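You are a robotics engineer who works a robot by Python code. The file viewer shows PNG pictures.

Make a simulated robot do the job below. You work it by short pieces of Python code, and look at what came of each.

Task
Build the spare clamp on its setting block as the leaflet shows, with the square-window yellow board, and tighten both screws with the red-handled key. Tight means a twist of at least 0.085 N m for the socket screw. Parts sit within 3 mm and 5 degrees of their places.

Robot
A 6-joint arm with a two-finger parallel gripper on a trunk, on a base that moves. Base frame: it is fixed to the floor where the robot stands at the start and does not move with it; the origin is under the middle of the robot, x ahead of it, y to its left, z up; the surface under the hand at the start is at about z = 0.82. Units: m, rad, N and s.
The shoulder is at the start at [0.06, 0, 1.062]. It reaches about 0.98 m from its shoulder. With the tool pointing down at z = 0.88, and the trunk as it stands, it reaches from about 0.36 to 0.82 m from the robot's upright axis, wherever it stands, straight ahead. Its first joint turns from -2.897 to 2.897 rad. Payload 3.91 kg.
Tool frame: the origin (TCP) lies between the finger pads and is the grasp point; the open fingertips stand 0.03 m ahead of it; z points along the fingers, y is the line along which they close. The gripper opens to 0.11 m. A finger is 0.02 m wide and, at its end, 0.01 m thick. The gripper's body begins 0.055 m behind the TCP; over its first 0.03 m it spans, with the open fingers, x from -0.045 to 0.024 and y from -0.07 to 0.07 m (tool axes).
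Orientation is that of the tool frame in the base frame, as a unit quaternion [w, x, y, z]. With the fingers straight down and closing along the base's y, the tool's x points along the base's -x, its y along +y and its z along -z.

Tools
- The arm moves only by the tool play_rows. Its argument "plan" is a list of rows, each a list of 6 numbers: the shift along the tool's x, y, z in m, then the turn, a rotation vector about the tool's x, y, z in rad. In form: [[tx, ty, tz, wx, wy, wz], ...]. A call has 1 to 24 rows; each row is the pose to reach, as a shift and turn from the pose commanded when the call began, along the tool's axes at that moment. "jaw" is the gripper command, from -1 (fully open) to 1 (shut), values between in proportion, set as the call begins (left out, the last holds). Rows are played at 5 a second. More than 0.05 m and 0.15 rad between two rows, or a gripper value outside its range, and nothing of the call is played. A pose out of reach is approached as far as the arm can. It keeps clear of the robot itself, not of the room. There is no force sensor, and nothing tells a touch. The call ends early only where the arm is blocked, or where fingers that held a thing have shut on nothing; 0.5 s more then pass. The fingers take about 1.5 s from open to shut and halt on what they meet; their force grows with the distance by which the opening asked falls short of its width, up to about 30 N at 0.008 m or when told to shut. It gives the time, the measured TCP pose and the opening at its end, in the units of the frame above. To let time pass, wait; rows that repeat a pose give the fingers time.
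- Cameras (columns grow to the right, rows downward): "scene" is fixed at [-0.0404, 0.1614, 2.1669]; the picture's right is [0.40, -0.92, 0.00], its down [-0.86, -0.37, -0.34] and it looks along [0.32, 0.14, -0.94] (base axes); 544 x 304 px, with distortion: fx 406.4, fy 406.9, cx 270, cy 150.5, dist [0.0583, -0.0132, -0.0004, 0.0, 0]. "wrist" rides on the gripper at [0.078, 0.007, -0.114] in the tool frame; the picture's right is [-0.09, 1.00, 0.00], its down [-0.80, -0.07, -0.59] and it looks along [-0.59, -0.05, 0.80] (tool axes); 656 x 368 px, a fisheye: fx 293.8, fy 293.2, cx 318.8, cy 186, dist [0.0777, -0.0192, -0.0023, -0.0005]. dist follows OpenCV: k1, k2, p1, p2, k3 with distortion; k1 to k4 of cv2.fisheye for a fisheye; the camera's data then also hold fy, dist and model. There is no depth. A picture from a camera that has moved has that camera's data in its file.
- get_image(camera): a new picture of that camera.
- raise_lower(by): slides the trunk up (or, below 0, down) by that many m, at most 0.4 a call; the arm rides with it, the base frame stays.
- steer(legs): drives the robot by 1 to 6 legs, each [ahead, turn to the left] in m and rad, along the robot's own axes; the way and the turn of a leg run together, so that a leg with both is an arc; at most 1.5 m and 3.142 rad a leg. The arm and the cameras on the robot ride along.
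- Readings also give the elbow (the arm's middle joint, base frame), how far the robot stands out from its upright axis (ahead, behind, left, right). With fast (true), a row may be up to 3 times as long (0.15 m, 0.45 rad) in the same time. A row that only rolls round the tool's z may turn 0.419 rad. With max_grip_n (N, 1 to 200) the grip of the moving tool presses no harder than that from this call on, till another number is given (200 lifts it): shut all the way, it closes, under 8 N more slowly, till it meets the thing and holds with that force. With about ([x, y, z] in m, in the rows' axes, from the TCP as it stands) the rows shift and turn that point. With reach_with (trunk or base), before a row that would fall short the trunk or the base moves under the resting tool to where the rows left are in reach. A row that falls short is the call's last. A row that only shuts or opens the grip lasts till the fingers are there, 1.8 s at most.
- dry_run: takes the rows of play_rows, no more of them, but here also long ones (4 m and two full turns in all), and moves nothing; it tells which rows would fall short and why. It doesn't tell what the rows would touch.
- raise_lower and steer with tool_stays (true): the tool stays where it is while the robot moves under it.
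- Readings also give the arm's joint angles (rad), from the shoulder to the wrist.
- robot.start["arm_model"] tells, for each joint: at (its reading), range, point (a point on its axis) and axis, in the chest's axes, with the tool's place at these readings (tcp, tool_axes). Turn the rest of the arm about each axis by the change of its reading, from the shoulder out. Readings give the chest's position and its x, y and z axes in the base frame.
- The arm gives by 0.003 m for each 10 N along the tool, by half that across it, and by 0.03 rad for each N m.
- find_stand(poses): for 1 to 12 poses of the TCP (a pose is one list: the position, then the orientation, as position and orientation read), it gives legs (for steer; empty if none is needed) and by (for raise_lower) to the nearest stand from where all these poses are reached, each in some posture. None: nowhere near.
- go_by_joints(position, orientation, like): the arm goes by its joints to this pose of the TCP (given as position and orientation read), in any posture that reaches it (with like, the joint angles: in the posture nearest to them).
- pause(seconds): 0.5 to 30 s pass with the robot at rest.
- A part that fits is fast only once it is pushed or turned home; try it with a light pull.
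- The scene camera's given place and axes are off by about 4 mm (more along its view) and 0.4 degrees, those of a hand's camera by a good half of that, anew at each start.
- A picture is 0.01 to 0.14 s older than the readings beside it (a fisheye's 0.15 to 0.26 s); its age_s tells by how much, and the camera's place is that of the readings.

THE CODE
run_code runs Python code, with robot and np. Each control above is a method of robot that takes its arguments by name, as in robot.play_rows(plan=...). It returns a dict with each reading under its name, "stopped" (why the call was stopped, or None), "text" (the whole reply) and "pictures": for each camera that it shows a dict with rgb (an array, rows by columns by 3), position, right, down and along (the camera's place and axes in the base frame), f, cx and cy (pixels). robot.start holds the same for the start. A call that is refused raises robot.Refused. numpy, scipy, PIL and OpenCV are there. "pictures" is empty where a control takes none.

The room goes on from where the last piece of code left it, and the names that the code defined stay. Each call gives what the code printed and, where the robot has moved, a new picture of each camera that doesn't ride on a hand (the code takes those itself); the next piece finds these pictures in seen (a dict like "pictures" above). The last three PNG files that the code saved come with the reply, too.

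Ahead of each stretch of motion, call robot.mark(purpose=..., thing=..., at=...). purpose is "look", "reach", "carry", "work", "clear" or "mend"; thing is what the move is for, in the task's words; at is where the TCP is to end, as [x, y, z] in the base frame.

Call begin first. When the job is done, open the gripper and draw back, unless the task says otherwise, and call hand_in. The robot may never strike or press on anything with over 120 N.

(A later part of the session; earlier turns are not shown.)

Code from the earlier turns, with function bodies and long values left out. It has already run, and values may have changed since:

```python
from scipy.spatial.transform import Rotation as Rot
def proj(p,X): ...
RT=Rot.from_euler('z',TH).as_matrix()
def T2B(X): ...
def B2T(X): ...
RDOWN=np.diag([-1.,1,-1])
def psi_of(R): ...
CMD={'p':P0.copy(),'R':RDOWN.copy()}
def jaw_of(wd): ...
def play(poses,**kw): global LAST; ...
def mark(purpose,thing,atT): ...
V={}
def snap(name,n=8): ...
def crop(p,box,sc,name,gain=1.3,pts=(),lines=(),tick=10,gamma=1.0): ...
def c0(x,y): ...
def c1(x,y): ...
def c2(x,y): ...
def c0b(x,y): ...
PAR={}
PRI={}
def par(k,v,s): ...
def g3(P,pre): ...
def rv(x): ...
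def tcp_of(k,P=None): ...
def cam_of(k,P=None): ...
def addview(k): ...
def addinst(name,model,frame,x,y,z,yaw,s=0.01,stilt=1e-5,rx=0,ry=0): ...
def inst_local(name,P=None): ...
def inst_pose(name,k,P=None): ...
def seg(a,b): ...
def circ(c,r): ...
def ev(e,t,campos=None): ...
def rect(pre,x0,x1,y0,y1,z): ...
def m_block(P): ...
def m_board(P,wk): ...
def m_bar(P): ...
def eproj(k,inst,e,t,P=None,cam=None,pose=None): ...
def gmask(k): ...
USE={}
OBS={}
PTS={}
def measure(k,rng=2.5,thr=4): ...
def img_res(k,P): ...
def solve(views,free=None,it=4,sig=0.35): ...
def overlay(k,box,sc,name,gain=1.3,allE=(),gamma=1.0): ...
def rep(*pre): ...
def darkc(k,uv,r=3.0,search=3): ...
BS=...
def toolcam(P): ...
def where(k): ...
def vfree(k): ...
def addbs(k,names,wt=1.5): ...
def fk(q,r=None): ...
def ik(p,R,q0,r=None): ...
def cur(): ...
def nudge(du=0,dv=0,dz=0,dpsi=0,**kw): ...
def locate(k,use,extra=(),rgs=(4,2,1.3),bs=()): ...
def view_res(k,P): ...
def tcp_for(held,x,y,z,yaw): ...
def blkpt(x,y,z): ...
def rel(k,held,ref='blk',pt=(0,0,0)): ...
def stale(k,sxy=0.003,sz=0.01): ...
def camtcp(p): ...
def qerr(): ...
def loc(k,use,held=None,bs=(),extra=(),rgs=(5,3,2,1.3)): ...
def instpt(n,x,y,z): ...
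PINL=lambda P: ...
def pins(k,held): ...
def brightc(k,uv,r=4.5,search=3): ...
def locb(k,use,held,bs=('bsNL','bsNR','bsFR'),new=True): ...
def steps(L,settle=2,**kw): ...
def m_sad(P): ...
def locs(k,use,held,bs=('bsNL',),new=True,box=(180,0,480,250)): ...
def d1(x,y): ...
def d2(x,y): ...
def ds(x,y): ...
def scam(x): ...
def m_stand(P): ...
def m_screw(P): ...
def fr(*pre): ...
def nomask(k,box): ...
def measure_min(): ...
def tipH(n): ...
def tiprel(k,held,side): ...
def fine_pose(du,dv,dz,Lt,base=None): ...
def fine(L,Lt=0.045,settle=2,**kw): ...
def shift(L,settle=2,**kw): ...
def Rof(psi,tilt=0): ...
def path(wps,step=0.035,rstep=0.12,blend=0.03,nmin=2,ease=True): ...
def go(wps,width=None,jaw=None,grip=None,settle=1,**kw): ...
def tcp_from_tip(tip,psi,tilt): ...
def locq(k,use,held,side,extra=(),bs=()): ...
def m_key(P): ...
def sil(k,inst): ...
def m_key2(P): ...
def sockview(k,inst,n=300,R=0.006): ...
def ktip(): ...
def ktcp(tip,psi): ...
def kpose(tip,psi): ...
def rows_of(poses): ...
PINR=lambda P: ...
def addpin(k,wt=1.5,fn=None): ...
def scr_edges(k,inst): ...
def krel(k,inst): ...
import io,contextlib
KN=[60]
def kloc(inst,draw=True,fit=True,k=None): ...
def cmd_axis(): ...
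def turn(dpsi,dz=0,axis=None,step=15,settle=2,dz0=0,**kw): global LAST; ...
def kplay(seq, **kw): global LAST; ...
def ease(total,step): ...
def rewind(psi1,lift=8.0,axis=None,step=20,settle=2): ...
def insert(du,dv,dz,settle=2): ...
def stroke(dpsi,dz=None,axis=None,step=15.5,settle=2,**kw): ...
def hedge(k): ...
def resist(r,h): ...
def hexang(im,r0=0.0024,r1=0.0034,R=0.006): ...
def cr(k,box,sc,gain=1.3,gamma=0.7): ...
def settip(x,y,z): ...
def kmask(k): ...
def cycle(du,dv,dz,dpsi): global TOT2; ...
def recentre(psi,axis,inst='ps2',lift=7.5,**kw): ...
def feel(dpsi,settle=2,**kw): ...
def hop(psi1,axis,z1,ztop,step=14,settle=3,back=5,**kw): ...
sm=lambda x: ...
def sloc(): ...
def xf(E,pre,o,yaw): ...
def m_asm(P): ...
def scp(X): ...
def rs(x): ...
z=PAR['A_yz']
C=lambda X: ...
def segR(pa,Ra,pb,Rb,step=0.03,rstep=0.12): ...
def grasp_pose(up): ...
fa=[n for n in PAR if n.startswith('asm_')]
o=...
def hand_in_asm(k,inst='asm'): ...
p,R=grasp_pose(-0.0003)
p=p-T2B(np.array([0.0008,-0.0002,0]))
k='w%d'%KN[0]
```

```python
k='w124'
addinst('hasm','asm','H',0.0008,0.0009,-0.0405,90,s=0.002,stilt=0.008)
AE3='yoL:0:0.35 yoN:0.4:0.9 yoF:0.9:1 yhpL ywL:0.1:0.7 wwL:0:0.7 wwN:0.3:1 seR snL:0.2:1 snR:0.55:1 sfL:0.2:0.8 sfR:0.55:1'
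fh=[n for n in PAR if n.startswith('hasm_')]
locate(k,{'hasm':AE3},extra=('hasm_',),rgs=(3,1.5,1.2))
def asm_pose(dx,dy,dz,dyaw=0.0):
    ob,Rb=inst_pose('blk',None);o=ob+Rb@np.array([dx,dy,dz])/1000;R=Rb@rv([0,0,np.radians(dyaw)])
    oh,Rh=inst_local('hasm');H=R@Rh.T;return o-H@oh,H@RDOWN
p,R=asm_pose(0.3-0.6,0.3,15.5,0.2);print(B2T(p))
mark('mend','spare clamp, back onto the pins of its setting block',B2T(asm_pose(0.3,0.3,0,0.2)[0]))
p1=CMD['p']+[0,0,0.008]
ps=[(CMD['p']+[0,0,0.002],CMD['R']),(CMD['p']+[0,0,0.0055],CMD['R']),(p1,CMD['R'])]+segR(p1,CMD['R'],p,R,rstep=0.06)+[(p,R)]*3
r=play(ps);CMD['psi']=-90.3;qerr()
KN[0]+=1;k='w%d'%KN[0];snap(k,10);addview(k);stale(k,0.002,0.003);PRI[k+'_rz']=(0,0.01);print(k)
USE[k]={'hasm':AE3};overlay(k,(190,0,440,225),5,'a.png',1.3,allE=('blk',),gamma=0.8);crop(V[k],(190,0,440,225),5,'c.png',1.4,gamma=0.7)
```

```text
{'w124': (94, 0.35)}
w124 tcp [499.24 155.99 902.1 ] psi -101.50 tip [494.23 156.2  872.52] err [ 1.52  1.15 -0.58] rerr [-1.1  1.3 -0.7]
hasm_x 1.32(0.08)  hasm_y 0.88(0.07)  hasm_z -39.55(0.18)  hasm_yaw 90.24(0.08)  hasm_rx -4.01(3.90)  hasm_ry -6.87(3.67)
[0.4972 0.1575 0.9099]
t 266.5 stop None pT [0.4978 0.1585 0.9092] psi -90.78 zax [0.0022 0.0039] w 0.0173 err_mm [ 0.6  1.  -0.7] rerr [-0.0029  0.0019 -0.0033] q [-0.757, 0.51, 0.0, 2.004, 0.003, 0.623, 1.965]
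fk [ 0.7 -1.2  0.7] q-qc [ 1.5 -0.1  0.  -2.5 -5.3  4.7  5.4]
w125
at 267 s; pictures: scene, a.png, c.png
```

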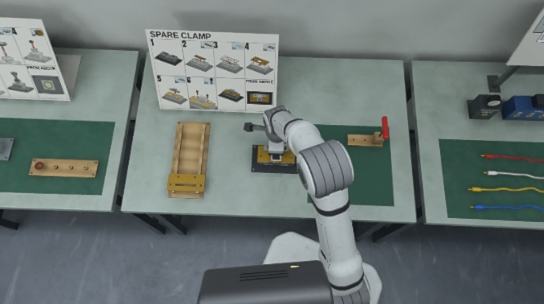

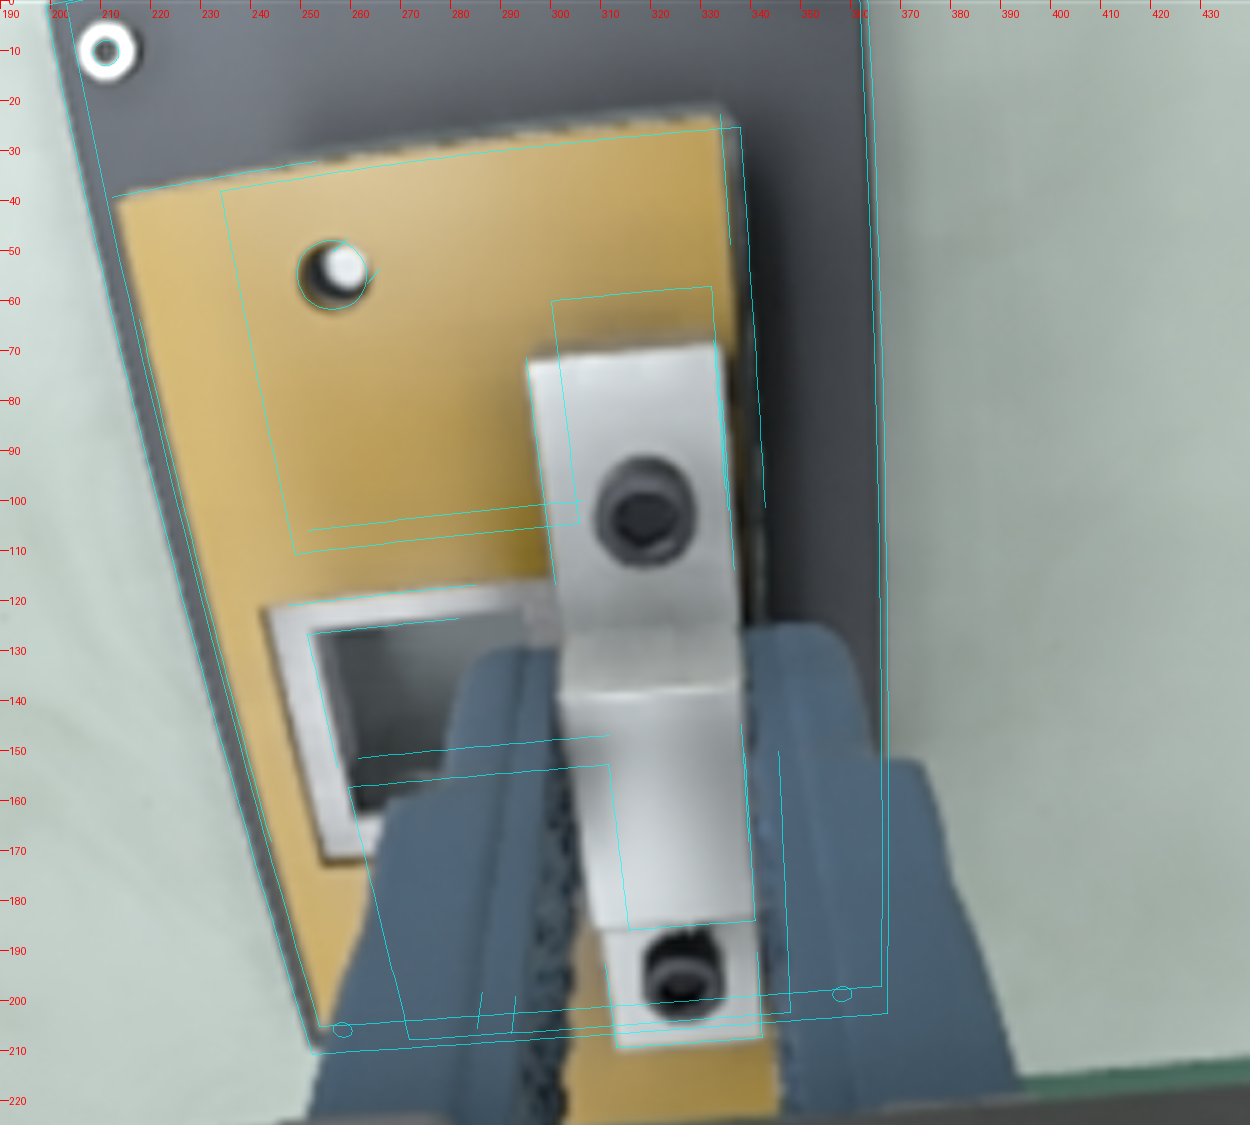

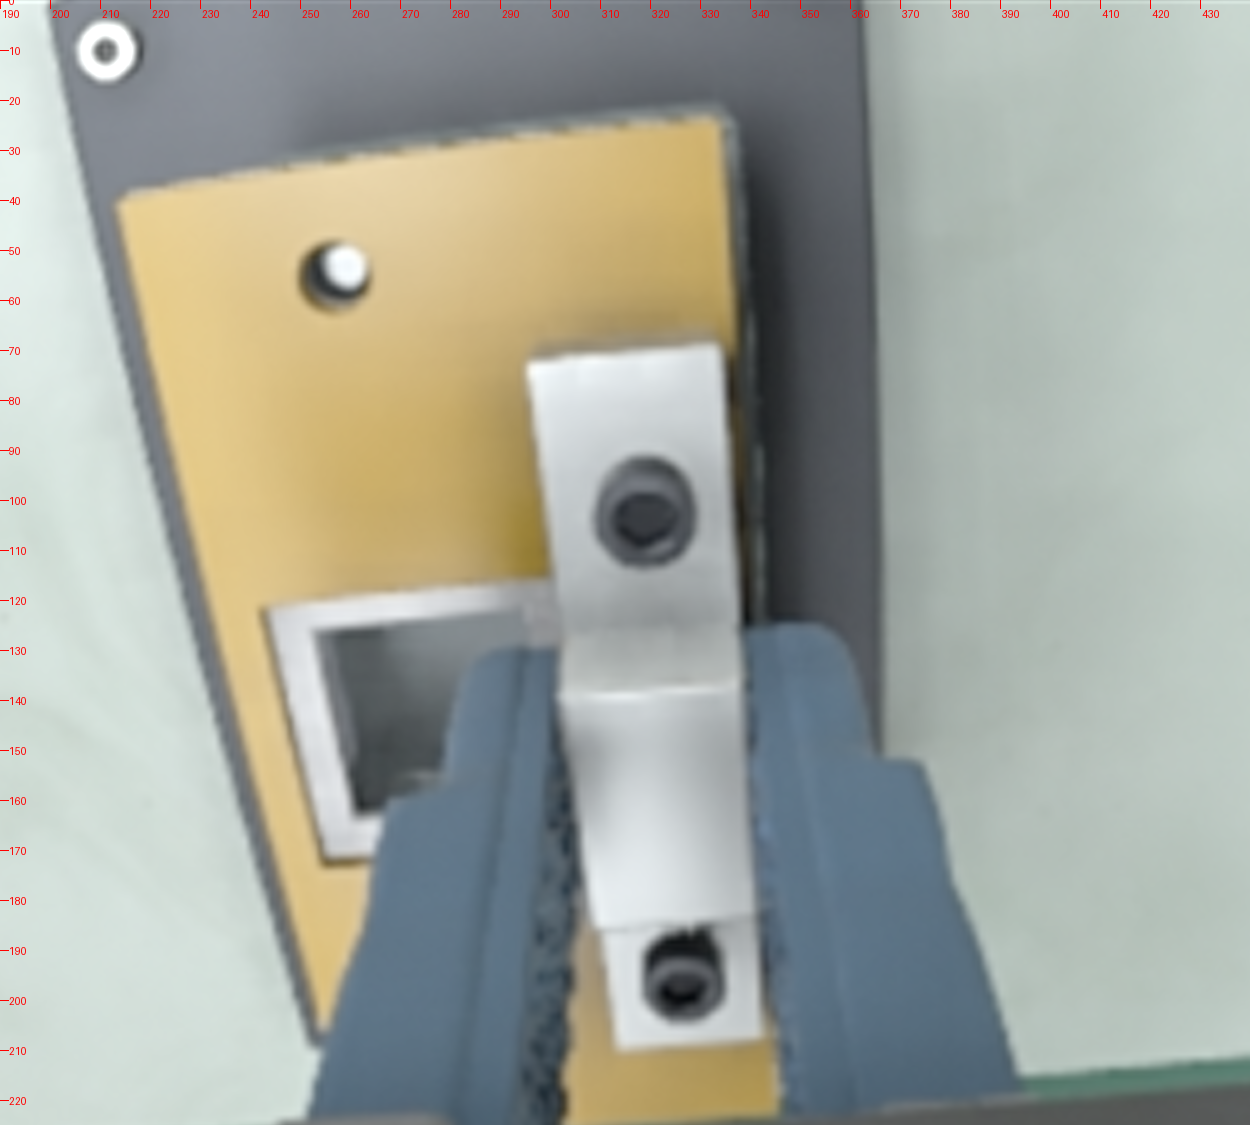

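```python
def aloc(k=None,pin=True):
    if k is None:
        KN[0]+=1;k='w%d'%KN[0];snap(k,10);addview(k);stale(k,0.002,0.003);PRI[k+'_rz']=(0,0.01)
    PTS[k]=[];OBS[k]={}
    o,R=inst_pose('blk',k);c=cam_of(k);uv=proj(c,o+R@np.array(BS['bsNL'](PAR)));PTS[k].append(('blk',BS['bsNL'],darkc(k,brightc(k,uv,5.3,5),3,1.5),1.5))
    solve([k],vfree(k))
    use={'blk':'QF:0.25:0.85 QN:0.1:0.9','hasm':AE3.replace('yhpL ','yhpL:0.42:0.75 ').replace('yoL:0:0.35','yoL:0:0.25')}
    locate(k,use,extra=('hasm_',),rgs=(2,))
    if pin:addpin(k,1.5,PINL)
    locate(k,use,extra=('hasm_',),rgs=(1.3,))
    d=rel(k,'hasm')
    for s in(1,-1):print('hole-pin',np.round(rel(k,'hasm',pt=(PAR['pin_x'],s*PAR['pin_y'],0))[0]-np.array([PAR['pin_x'],s*PAR['pin_y'],0])*1000,2))
    overlay(k,(190,0,440,225),5,'a.png',1.3,gamma=0.8);crop(V[k],(240,40,272,72),24,'c.png',1.1,gamma=0.8);return d
d=aloc('w125')
```

```text
{'w125': (108, 0.27)}
w125 tcp [497.15 158.29 909.83] psi -90.87 tip [497.2  158.39 879.83] err [-0.05  0.77 -0.07] rerr [-3.5  2.7 -4.8]
hasm_x 1.26(0.10)  hasm_y 1.03(0.07)  hasm_z -39.59(0.20)  hasm_yaw 90.37(0.08)  hasm_rx 1.33(3.76)  hasm_ry -9.82(3.84)
pin [-1.9  0.1]
{'w125': (112, 0.24)}
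w125 tcp [497.16 158.5  910.33] psi -90.68 tip [497.2  158.64 880.33] err [-0.04  0.98  0.43] rerr [-2.2  2.8 -1.5]
hasm_x 1.28(0.10)  hasm_y 1.02(0.07)  hasm_z -39.63(0.20)  hasm_yaw 90.36(0.08)  hasm_rx 1.57(3.76)  hasm_ry -9.30(3.83)
hasm in blk [-0.31  1.23 15.85] yaw 0.23 zaxis [-2.8  4.6]
hasm in blk [-28.59  52.17  15.54] yaw 0.23 zaxis [-2.8  4.6]
hole-pin [-0.52  1.11 15.54]
hasm in blk [-28.18 -49.94  16.01] yaw 0.23 zaxis [-2.8  4.6]
hole-pin [-0.11  1.12 16.01]
at 267 s; pictures: a.png, c.png
```

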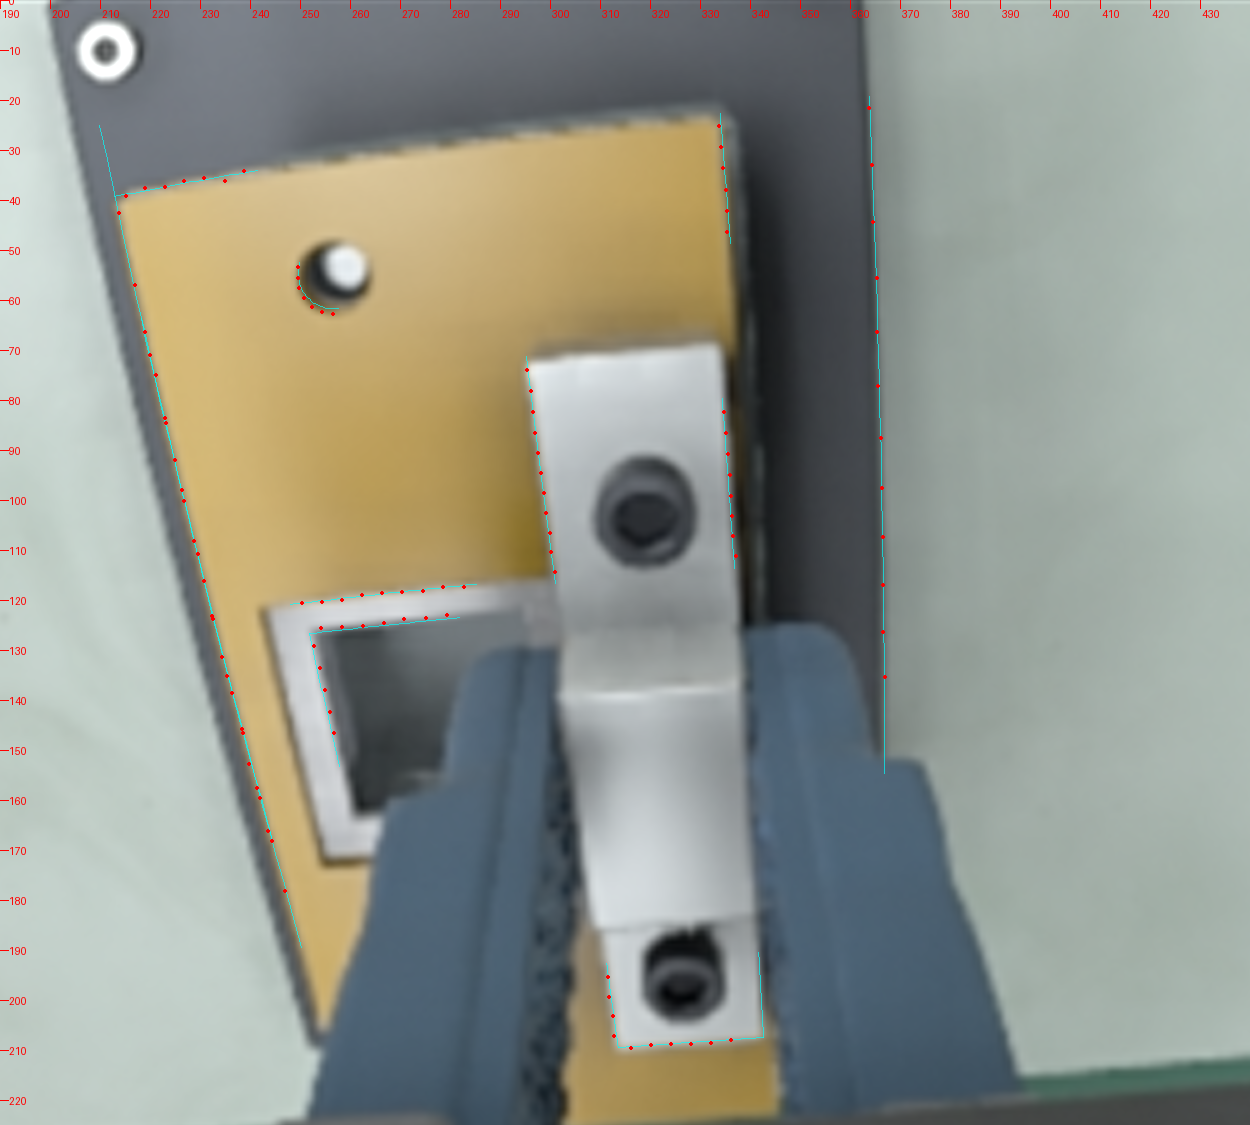

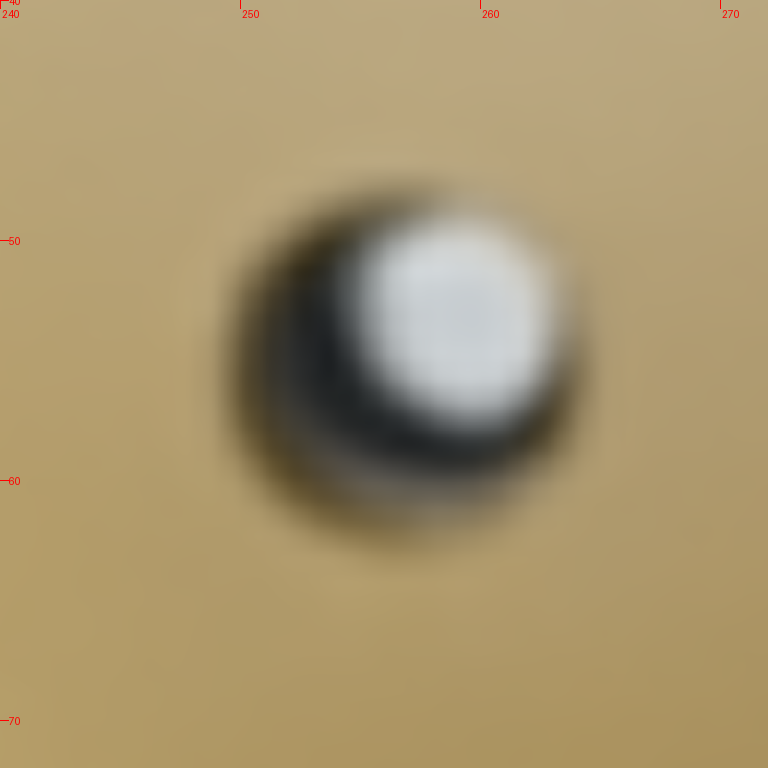

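```python
def aloc(k=None,pin=True):
    if k is None:
        KN[0]+=1;k='w%d'%KN[0];snap(k,10)
    addview(k);stale(k,0.002,0.003);PRI[k+'_rz']=(0,0.01)
    PTS[k]=[];OBS[k]={}
    o,R=inst_pose('blk',k);c=cam_of(k);uv=proj(c,o+R@np.array(BS['bsNL'](PAR)));PTS[k].append(('blk',BS['bsNL'],darkc(k,brightc(k,uv,5.3,5),3,1.5),1.5));print(PTS[k][0][2])
    solve([k],vfree(k))
    use={'blk':'QF:0.25:0.85 PN:0.1:0.9','hasm':AE3.replace('yhpL ','yhpL:0.25:0.9 ').replace('yoL:0:0.35','yoL:0:0.15')}
    locate(k,use,extra=('hasm_',),rgs=(2,))
    if pin:addpin(k,1.5,PINL);print(PTS[k][-1][2])
    locate(k,use,extra=('hasm_',),rgs=(1.3,))
    d=rel(k,'hasm')
    with contextlib.redirect_stdout(io.StringIO()):hp=[np.round(rel(k,'hasm',pt=(PAR['pin_x'],s*PAR['pin_y'],0))[0]-np.array([PAR['pin_x'],s*PAR['pin_y'],0])*1000,2) for s in(1,-1)]
    print('hole-pin',hp)
    overlay(k,(190,0,440,225),5,'a.png',1.3,gamma=0.8);crop(V[k],(240,40,272,72),24,'c.png',1.1,gamma=0.8);return d
d=aloc('w125')
```

```text
[210.8251  10.132 ]
{'w125': (112, 0.24)}
w125 tcp [497.41 158.18 907.83] psi -90.78 tip [497.47 158.3  877.83] err [ 0.21  0.67 -2.07] rerr [-3.1  2.1 -3.3]
hasm_x 1.35(0.09)  hasm_y 1.00(0.07)  hasm_z -39.71(0.19)  hasm_yaw 90.34(0.08)  hasm_rx 0.87(3.76)  hasm_ry -10.43(3.82)
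pin [-0.8 -0.4]
[258.9824  53.3688]
{'w125': (115, 0.23)}
w125 tcp [497.57 157.93 907.8 ] psi -90.83 tip [497.58 158.08 877.8 ] err [ 0.36  0.41 -2.1 ] rerr [-1.6  3.8 -4.1]
hasm_x 1.36(0.09)  hasm_y 1.01(0.07)  hasm_z -39.72(0.19)  hasm_yaw 90.34(0.08)  hasm_rx 0.91(3.76)  hasm_ry -9.02(3.79)
hasm in blk [ 0.04  0.6  13.23] yaw 0.06 zaxis [-1.1  3.8]
hole-pin [array([-0.02,  0.57, 13.  ]), array([ 0.09,  0.57, 13.4 ])]
at 267 s; pictures: a.png, c.png
```

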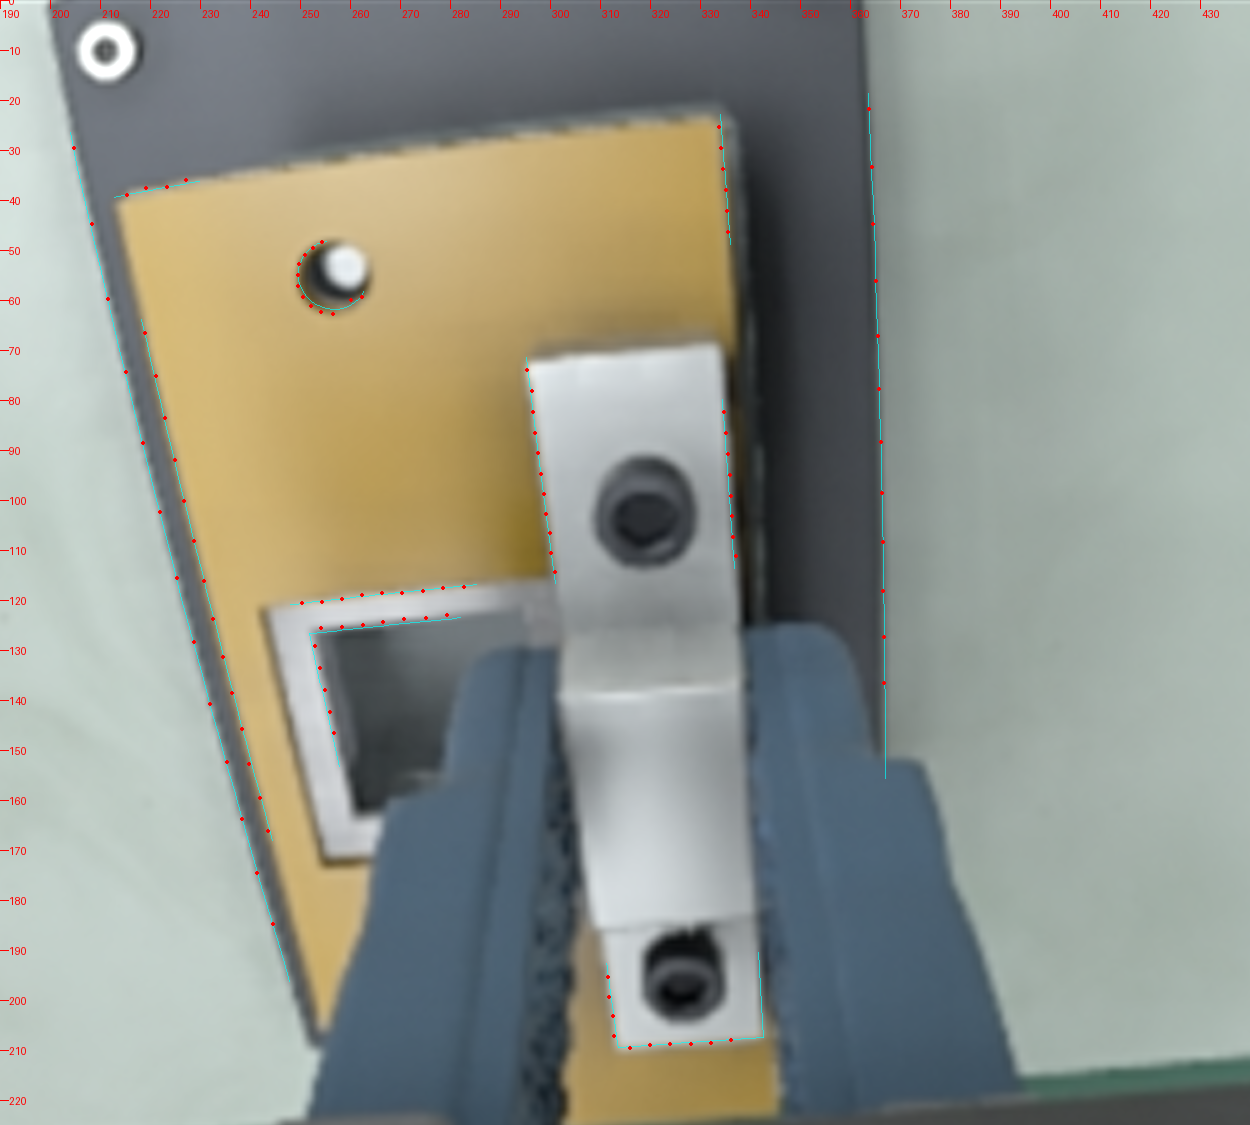

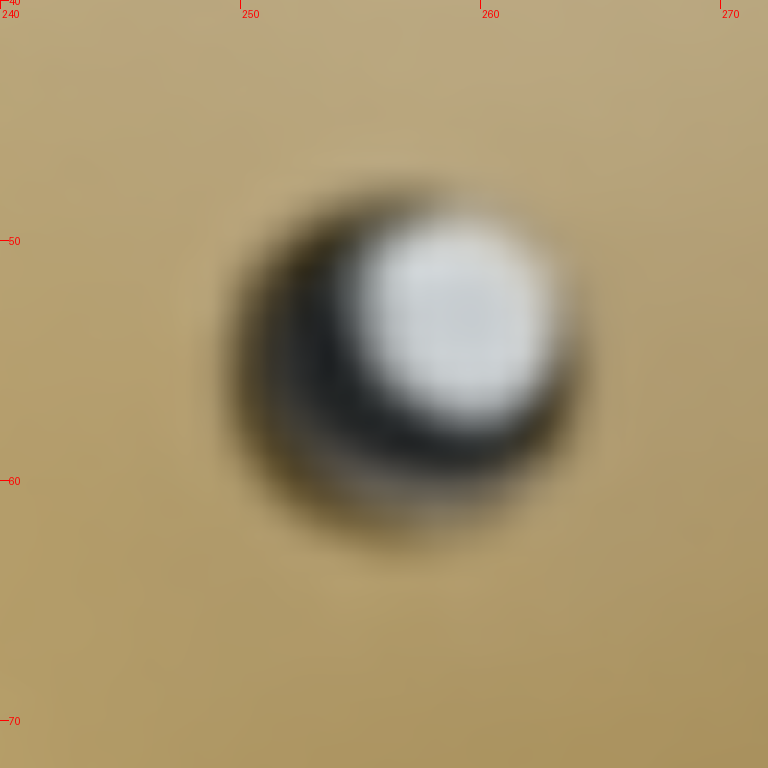

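```python
r=shift([(0.2,-0.4,-1.0),(0.2,-0.4,-3.5),(0.2,-0.4,-6.5)],settle=2)
d=aloc()
```

```text
t 267.6 stop None pT [0.4993 0.1572 0.9042] psi -90.78 zax [0.0005 0.0028] w 0.0173 err_mm [1.9 0.  0.8] rerr [-0.004   0.0036 -0.0033] q [-0.757, 0.522, 0.0, 2.004, 0.005, 0.613, 1.965]
fk [ 0.6 -0.5  1.5] q-qc [ 0.6 -0.7  0.  -4.6 -3.5  9.4  6.6]
[207.812   10.8967]
{'w126': (104, 0.22)}
w126 tcp [497.9  158.46 902.9 ] psi -90.69 tip [497.9  158.53 872.9 ] err [ 0.5   1.35 -0.5 ] rerr [-4.6  4.  -1.7]
hasm_x 1.39(0.09)  hasm_y 0.98(0.07)  hasm_z -39.77(0.19)  hasm_yaw 90.29(0.08)  hasm_rx 0.73(3.78)  hasm_ry -10.78(3.82)
pin [-0.7 -0.8]
[256.6509  55.3592]
{'w126': (111, 0.22)}
w126 tcp [498.04 158.11 902.84] psi -90.75 tip [498.   158.23 872.84] err [ 0.64  0.99 -0.56] rerr [-2.7  5.7 -2.8]
hasm_x 1.40(0.09)  hasm_y 0.98(0.07)  hasm_z -39.76(0.19)  hasm_yaw 90.29(0.08)  hasm_rx 1.24(3.78)  hasm_ry -9.39(3.79)
hasm in blk [0.41 0.71 8.23] yaw 0.09 zaxis [0.5 5.3]
hole-pin [array([0.33, 0.66, 7.97]), array([0.5 , 0.66, 8.51])]
at 268 s; pictures: scene, a.png, c.png
```

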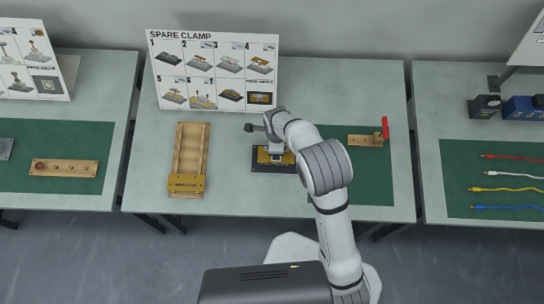

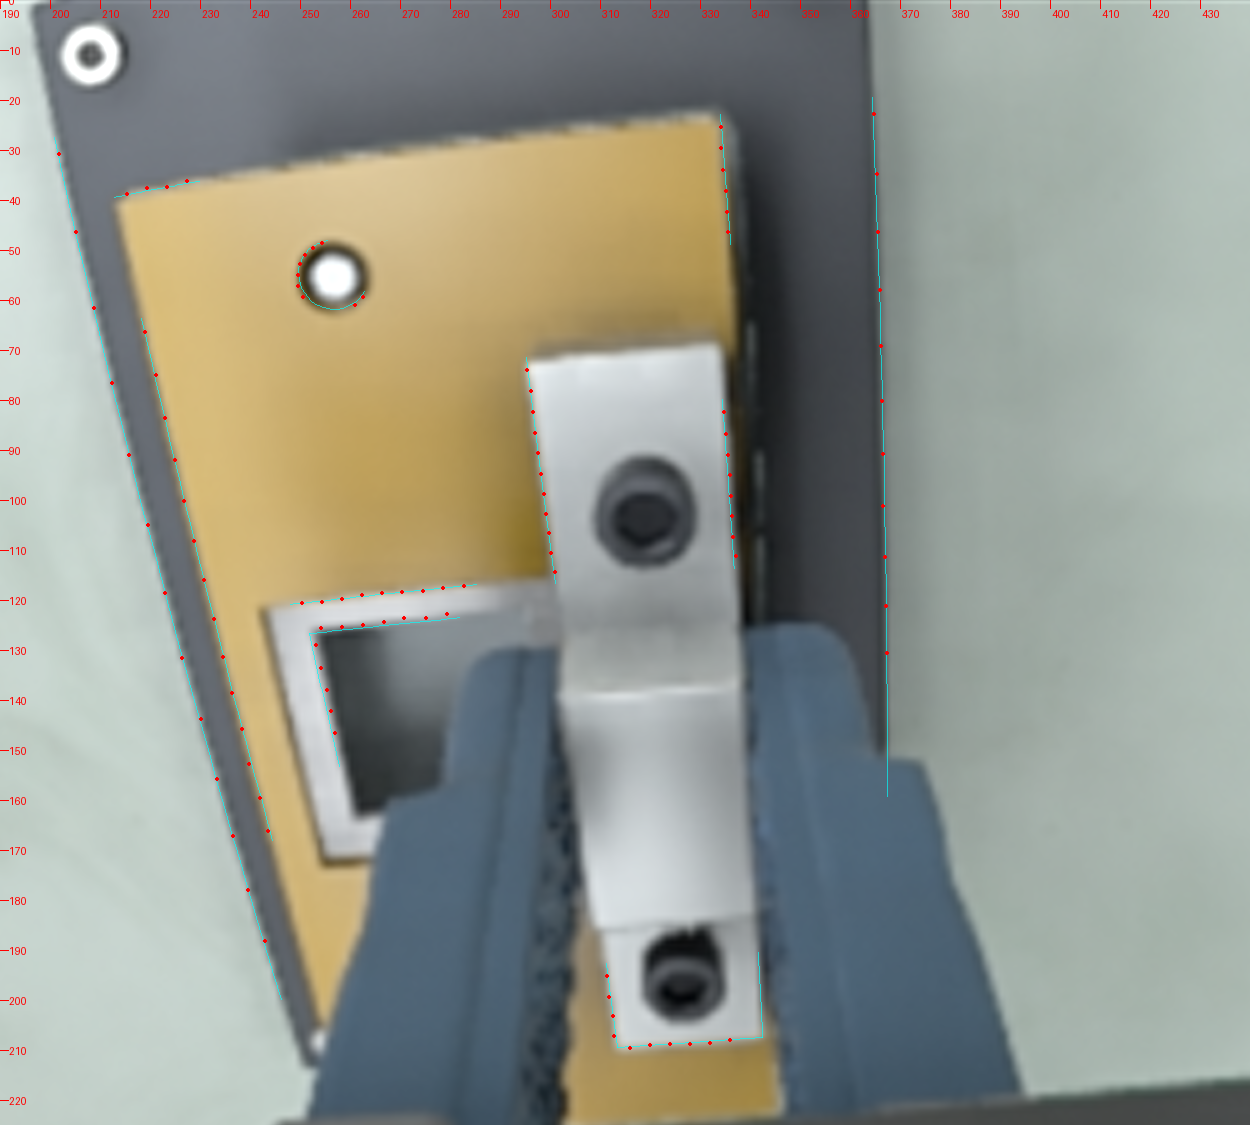

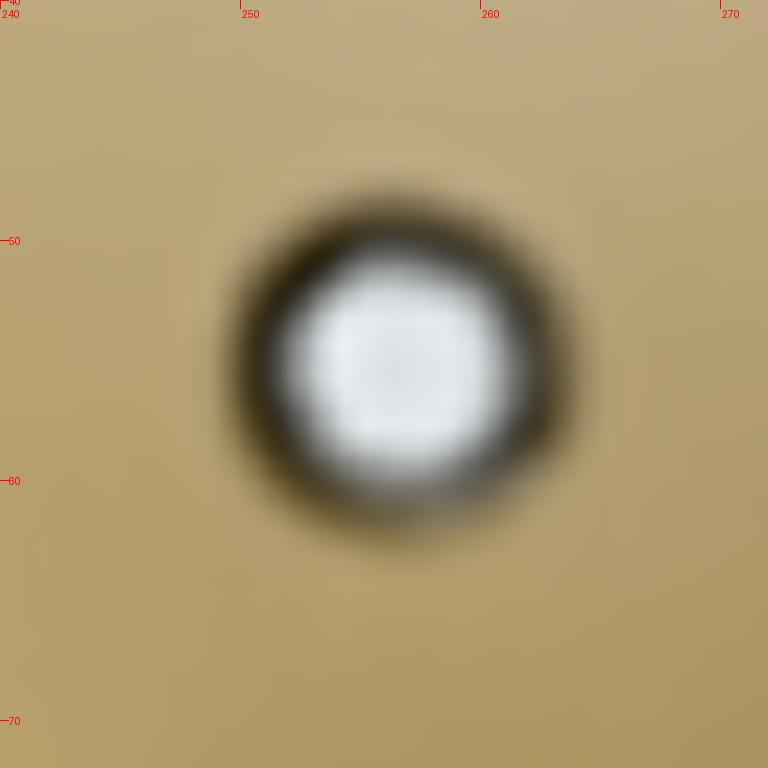

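```python
r=shift([(0,-0.4,-1.2),(0,-0.4,-4.0),(0,-0.4,-7.2),(0,-0.4,-9.8)],settle=2)
d=aloc()
```

```text
t 268.9 stop None pT [0.4996 0.1582 0.8986] psi -90.78 zax [0.0066 0.0045] w 0.0174 err_mm [2.2 1.5 5. ] rerr [-0.0023 -0.0025 -0.0033] q [-0.759, 0.532, 0.0, 2.007, 0.0, 0.597, 1.969]
fk [0.2 1.7 4.9] q-qc [-5.3 -8.2  0.  -4.1 -9.4 12.6 15.3]
[205.5712  11.2799]
{'w127': (105, 0.38)}
w127 tcp [497.14 158.26 898.92] psi -90.77 tip [497.32 158.37 868.92] err [-0.26  1.54  5.32] rerr [-3.2 -1.7 -3.1]
hasm_x 1.96(0.11)  hasm_y 0.82(0.09)  hasm_z -40.48(0.34)  hasm_yaw 90.08(0.10)  hasm_rx -6.16(4.84)  hasm_ry -14.66(6.32)
pin [-0.7 -0.3]
[256.0207  57.1695]
{'w127': (106, 0.36)}
w127 tcp [497.33 158.06 898.86] psi -90.82 tip [497.44 158.2  868.86] err [-0.07  1.34  5.26] rerr [-2.1  0.3 -3.9]
hasm_x 2.18(0.11)  hasm_y 0.77(0.09)  hasm_z -40.77(0.33)  hasm_yaw 89.96(0.10)  hasm_rx -6.13(4.81)  hasm_ry -11.83(6.27)
hasm in blk [-0.31 -0.1   3.24] yaw -0.31 zaxis [2.5 7. ]
hole-pin [array([-0.03,  0.05,  2.95]), array([-0.58,  0.05,  3.67])]
at 269 s; pictures: scene, a.png, c.png
```

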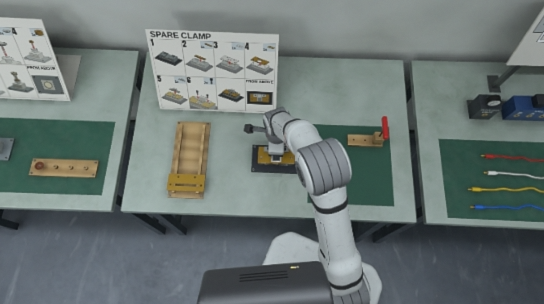

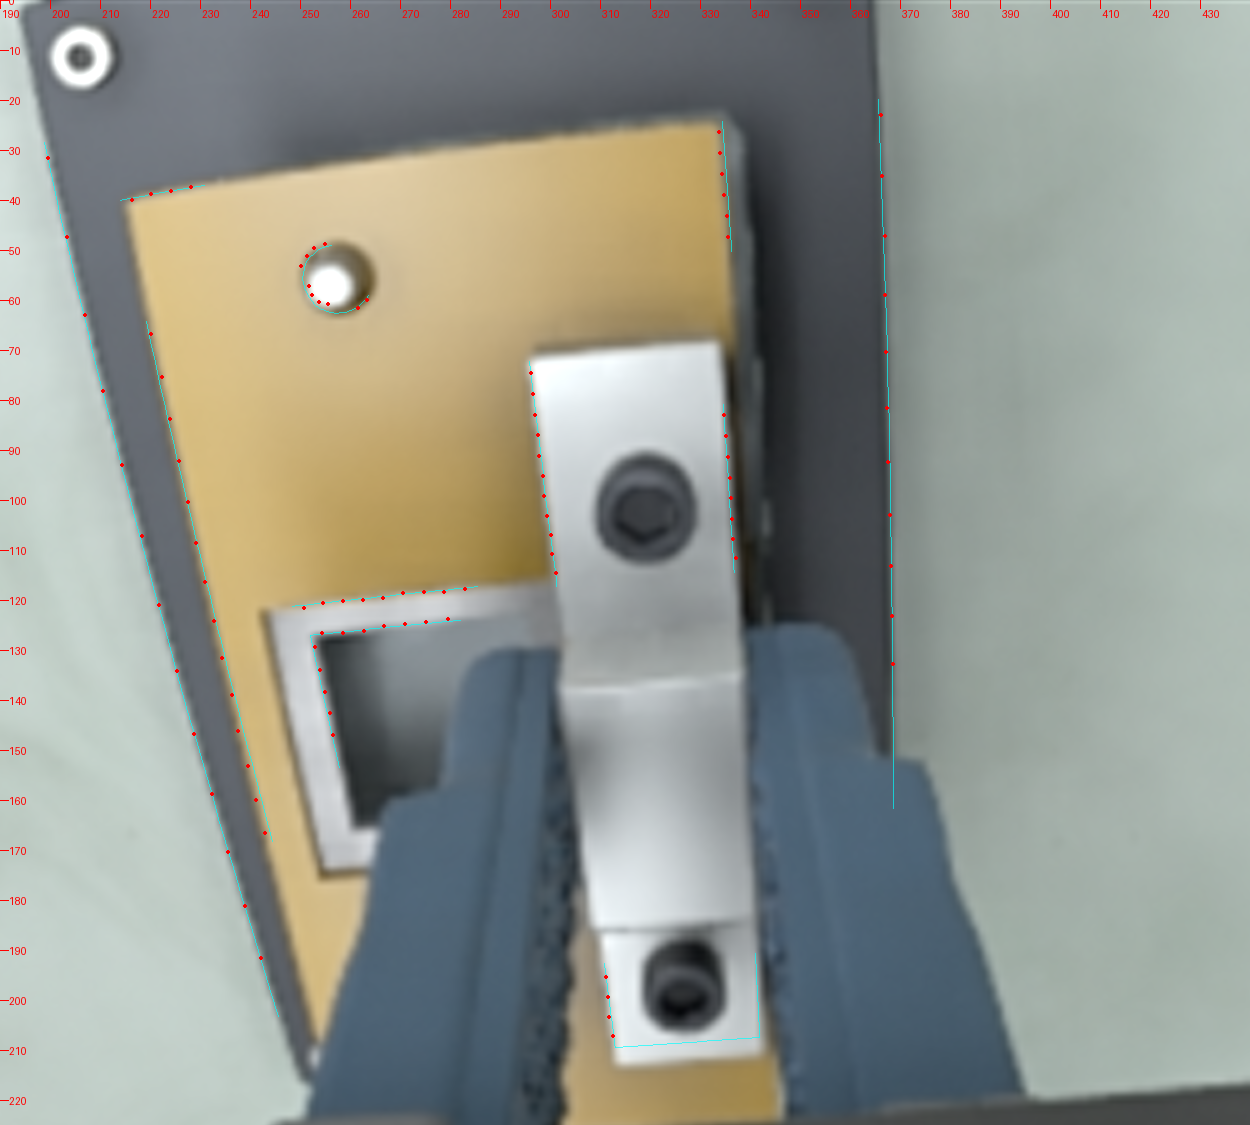

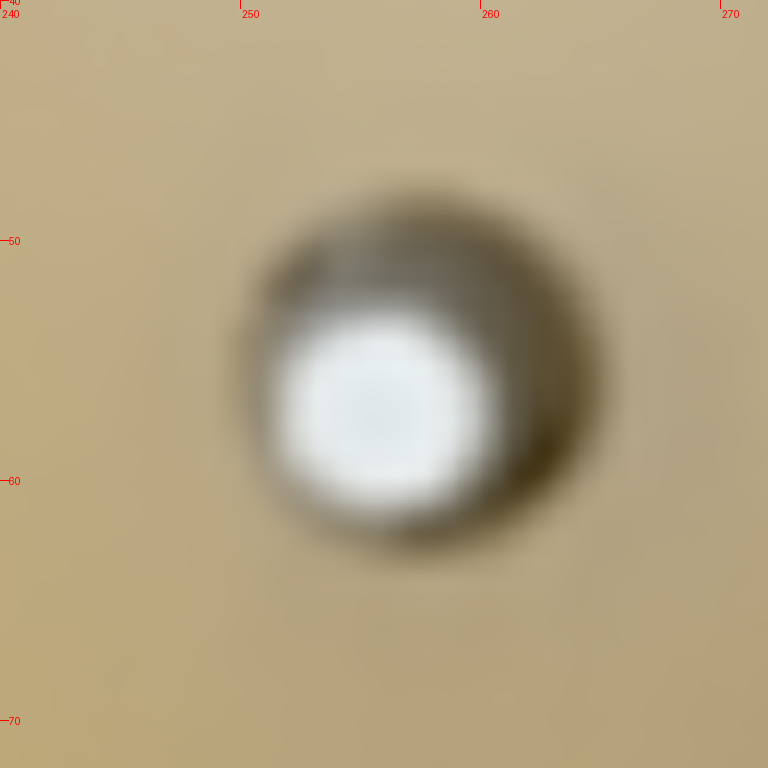

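```python
k='w127'
PRI['hasm_ry']=(-0.05,0.05);PAR['hasm_ry']=-0.06;PAR['hasm_x']=0.0024;PAR['hasm_z']=-0.0398;PRI['hasm_z']=(-0.0397,0.0004)
d=aloc(k)
def corners(k):
    o,R=inst_pose('hasm',k);ob,Rb=inst_pose('blk',k)
    for nm,X in(('barRF',(0.0079-0.0005,-0.042,-0.007)),('barRN',(-0.0079-0.0005,-0.042,-0.007)),('barLF',(0.0079-0.0005,0.042,-0.007)),('barLN',(-0.0079-0.0005,0.042,-0.007))):
        print(nm,np.round((o+R@np.array(X)-ob)@Rb*1000,2),end=' ')
    print()
corners('w127')
# screw positions in the assembly frame, from seated views
for kk in('w113','w114'):
    u=dict(USE[kk]);locate(kk,u,extra=('asm0_',),rgs=(1.2,))
    for s in('ps1','ps2'):
        PAR[s+'_z']=0.8735
        for a in'xy':PRI[s+'_'+a]=(PAR[s+'_'+a],0.002)
        u[s]=scr_edges(kk,s)
    locate(kk,u,extra=('asm0_','ps1_x','ps1_y','ps2_x','ps2_y'),rgs=(2,1.2))
    rel(kk,'ps1','asm0');rel(kk,'ps2','asm0');rel(kk,'ps1');rel(kk,'ps2')
```

```text
[205.5712  11.2799]
{'w127': (112, 0.27)}
w127 tcp [497.14 158.26 898.92] psi -90.77 tip [497.32 158.37 868.92] err [-0.26  1.54  5.32] rerr [-3.2 -1.7 -3.1]
hasm_x 2.26(0.09)  hasm_y 0.88(0.07)  hasm_z -39.41(0.17)  hasm_yaw 90.29(0.08)  hasm_rx -8.51(3.77)  hasm_ry -77.48(4.31)
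pin [-0.7 -0.3]
[256.0207  57.1695]
{'w127': (114, 0.3)}
w127 tcp [497.33 158.06 898.86] psi -90.82 tip [497.44 158.2  868.86] err [-0.07  1.34  5.26] rerr [-2.1  0.3 -3.9]
hasm_x 2.27(0.09)  hasm_y 0.86(0.07)  hasm_z -39.42(0.17)  hasm_yaw 90.29(0.08)  hasm_rx -8.71(3.74)  hasm_ry -77.94(4.23)
hasm in blk [-0.22 -0.19  4.58] yaw 0.01 zaxis [ 5.4 73.1]
hole-pin [array([-0.24, -0.33,  1.  ]), array([-0.19, -0.06,  8.46])]
barRF [  7.17 -42.59   0.63] barRN [ -8.63 -42.59   0.72] barLF [ 7.13 41.18 -5.51] barLN [-8.67 41.18 -5.42] 
{'w113': (169, 0.26)}
w113 tcp [487.55 128.31 956.74] psi -3.66 tip [487.6  128.2  926.74] err [0.95 0.37 0.24] rerr [-3.8 -1.8 -2.8]
asm0_x 498.86(0.10)  asm0_y 156.54(0.13)  asm0_yaw -0.30(0.11)
{'w113': (202, 0.26)}
w113 tcp [487.54 128.31 956.78] psi -3.66 tip [487.59 128.2  926.78] err [0.93 0.37 0.28] rerr [-3.8 -1.9 -2.8]
ps1_x 498.06(0.16)  ps1_y 127.82(0.17)  ps2_x 498.81(0.14)  ps2_y 184.01(0.17)  asm0_x 498.86(0.10)  asm0_y 156.56(0.13)  asm0_yaw -0.27(0.11)
ps1 in asm0 [ -0.66 -28.74  18.66] yaw -89.73 zaxis [0. 0.]
ps2 in asm0 [-0.18 27.45 18.66] yaw -89.73 zaxis [0. 0.]
ps1 in blk [ -0.19 -28.34  18.66] yaw -89.45 zaxis [0. 0.]
ps2 in blk [ 0.02 27.86 18.66] yaw -89.45 zaxis [0. 0.]
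{'w114': (168, 0.23)}
w114 tcp [487.4  128.84 950.84] psi -3.78 tip [487.47 128.7  920.84] err [1.   0.5  1.54] rerr [-4.7 -2.4 -4.9]
asm0_x 498.93(0.10)  asm0_y 156.53(0.12)  asm0_yaw -0.17(0.11)
{'w114': (198, 0.24)}
w114 tcp [487.4  128.84 950.84] psi -3.78 tip [487.47 128.7  920.84] err [1.   0.5  1.54] rerr [-4.6 -2.5 -4.9]
ps1_x 498.19(0.16)  ps1_y 127.65(0.19)  ps2_x 498.93(0.14)  ps2_y 183.94(0.15)  asm0_x 498.94(0.10)  asm0_y 156.52(0.12)  asm0_yaw -0.17(0.11)
ps1 in asm0 [ -0.67 -28.87  18.66] yaw -89.83 zaxis [0. 0.]
ps2 in asm0 [-0.1  27.42 18.66] yaw -89.83 zaxis [0. 0.]
ps1 in blk [ -0.06 -28.51  18.66] yaw -89.45 zaxis [0. 0.]
ps2 in blk [ 0.14 27.78 18.66] yaw -89.45 zaxis [0. 0.]
at 269 s; pictures: a.png, c.png
```

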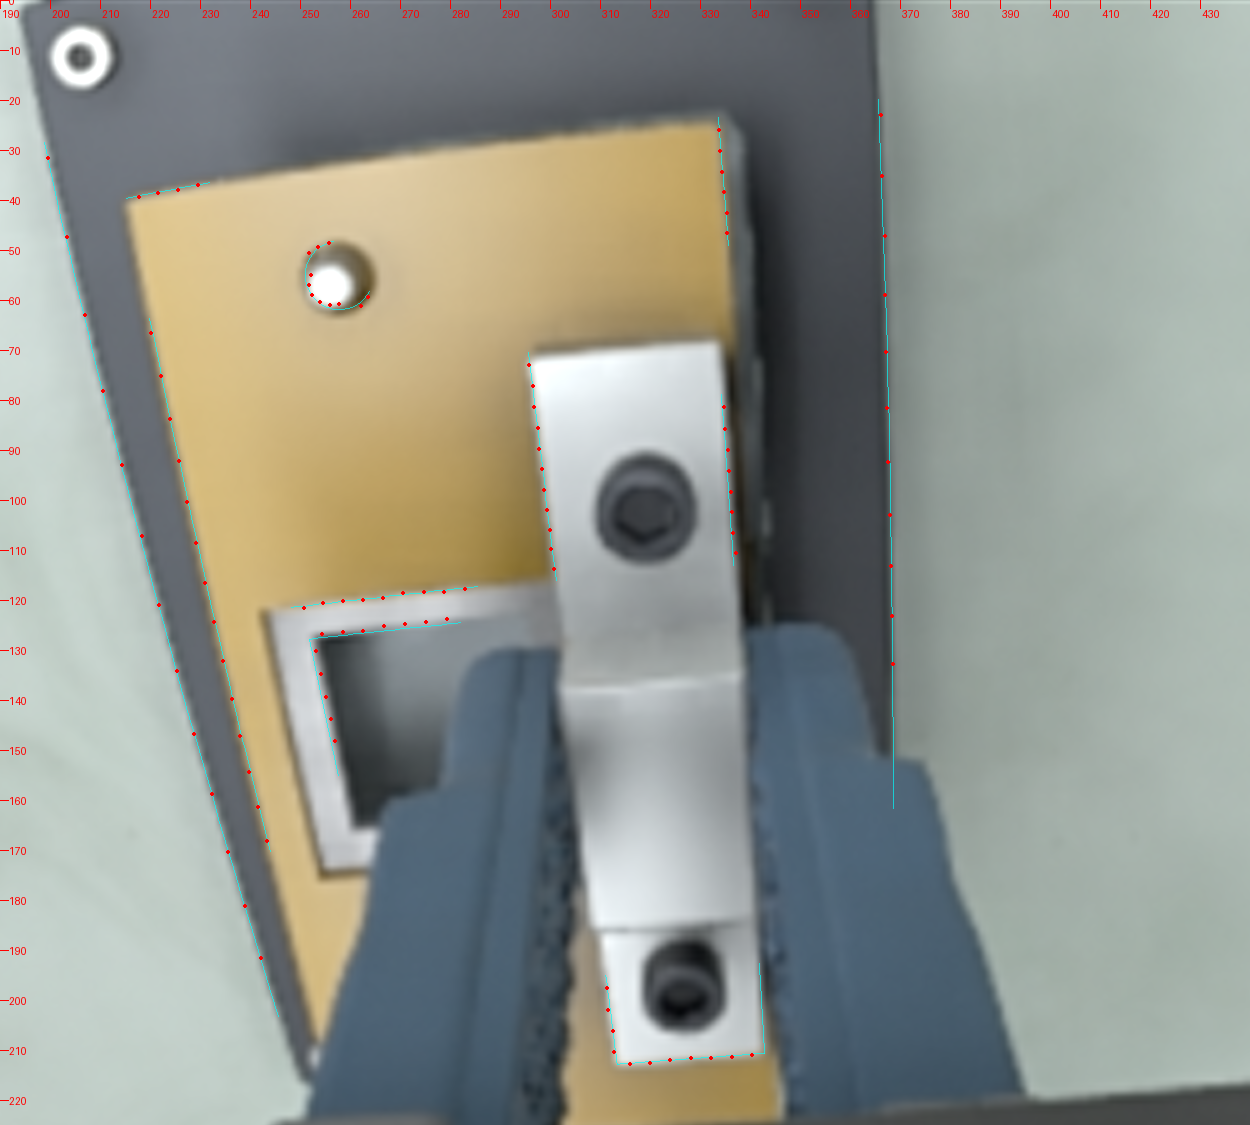

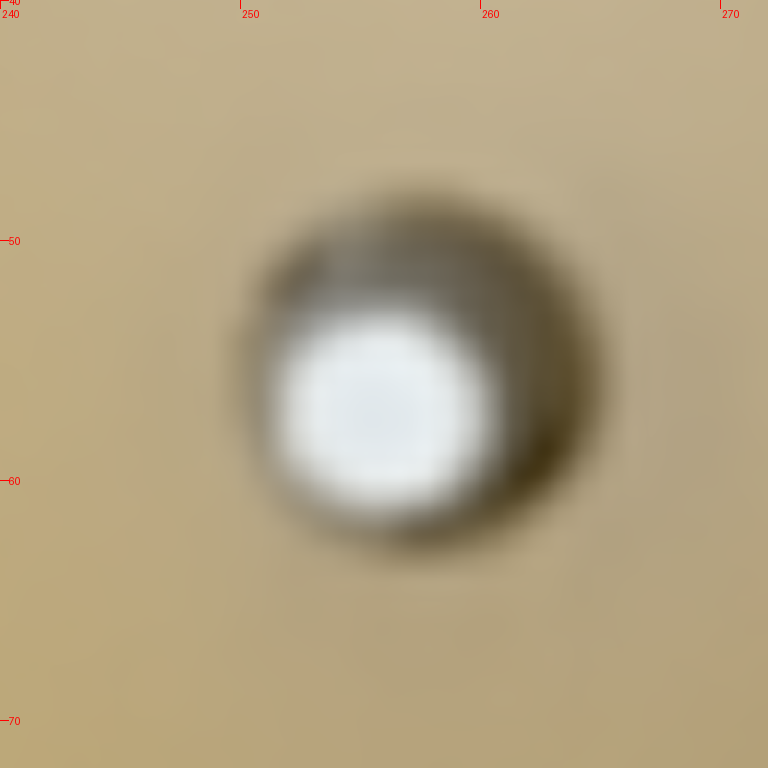

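```python
PAR['hasm_rx']=-0.002
p,R=asm_pose(0.45-0.45,0.75-0.45,8.8+1.5,0.25);print(B2T(p),B2T(CMD['p']))
p1=CMD['p']+[0,0,0.0065]
ps=[(CMD['p']+[0,0,0.0035],CMD['R']),(p1,CMD['R'])]+segR(p1,CMD['R'],p,R,rstep=0.04)+[(p,R)]*2
r=play(ps);qerr()
d=aloc()
def corners(k):
    o,R=inst_pose('hasm',k);ob,Rb=inst_pose('blk',k)
    for nm,X in(('barRF',(0.0079-0.0008,-0.0426,-0.007)),('barRN',(-0.0079-0.0008,-0.0426,-0.007)),('barLF',(0.0079,0.04125,-0.007)),('barLN',(-0.0079,0.04125,-0.007))):
        print(nm,np.round((o+R@np.array(X)-ob)@Rb*1000,2),end=' ')
    print()
corners('w%d'%KN[0])
```

```text
[0.4976 0.1557 0.9046] [0.4974 0.1567 0.8936]
t 270.6 stop None pT [0.4982 0.1558 0.9064] psi -90.78 zax [0.0014 0.0731] w 0.0173 err_mm [0.6 0.1 1.8] rerr [-0.0047  0.0017 -0.0033] q [-0.724, 0.511, 0.0, 2.023, 0.127, 0.585, 1.829]
fk [ 0.9 -0.7  1.5] q-qc [ 1.  -0.9  0.  -4.7 -5.8  8.8  6.7]
[212.0542  14.2731]
{'w128': (110, 0.22)}
w128 tcp [497.77 155.72 903.48] psi -90.69 tip [497.8  157.9  873.56] err [ 0.19  0.06 -1.14] rerr [-5.   1.6 -1.6]
hasm_x 2.50(0.09)  hasm_y 0.99(0.07)  hasm_z -39.00(0.18)  hasm_yaw 90.32(0.08)  hasm_rx -2.97(3.76)  hasm_ry -91.28(4.59)
pin [-0.9 -0.6]
[258.1664  53.9338]
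{'w128': (112, 0.24)}
w128 tcp [497.88 155.4  903.44] psi -90.74 tip [497.88 157.64 873.52] err [ 0.3  -0.26 -1.18] rerr [-3.2  3.1 -2.5]
hasm_x 2.53(0.09)  hasm_y 0.97(0.07)  hasm_z -39.05(0.17)  hasm_yaw 90.33(0.08)  hasm_rx -4.23(3.76)  hasm_ry -91.69(4.44)
hasm in blk [ 0.29 -0.38  9.46] yaw 0.15 zaxis [ 5.3 17. ]
hole-pin [array([ 0.16, -0.46,  8.74]), array([ 0.43, -0.45, 10.48])]
barRF [  7.47 -43.08   3.15] barRN [ -8.33 -43.12   3.23] barLF [ 8.04 40.76  1.72] barLN [-7.76 40.72  1.8 ]
at 271 s; pictures: scene, a.png, c.png
```

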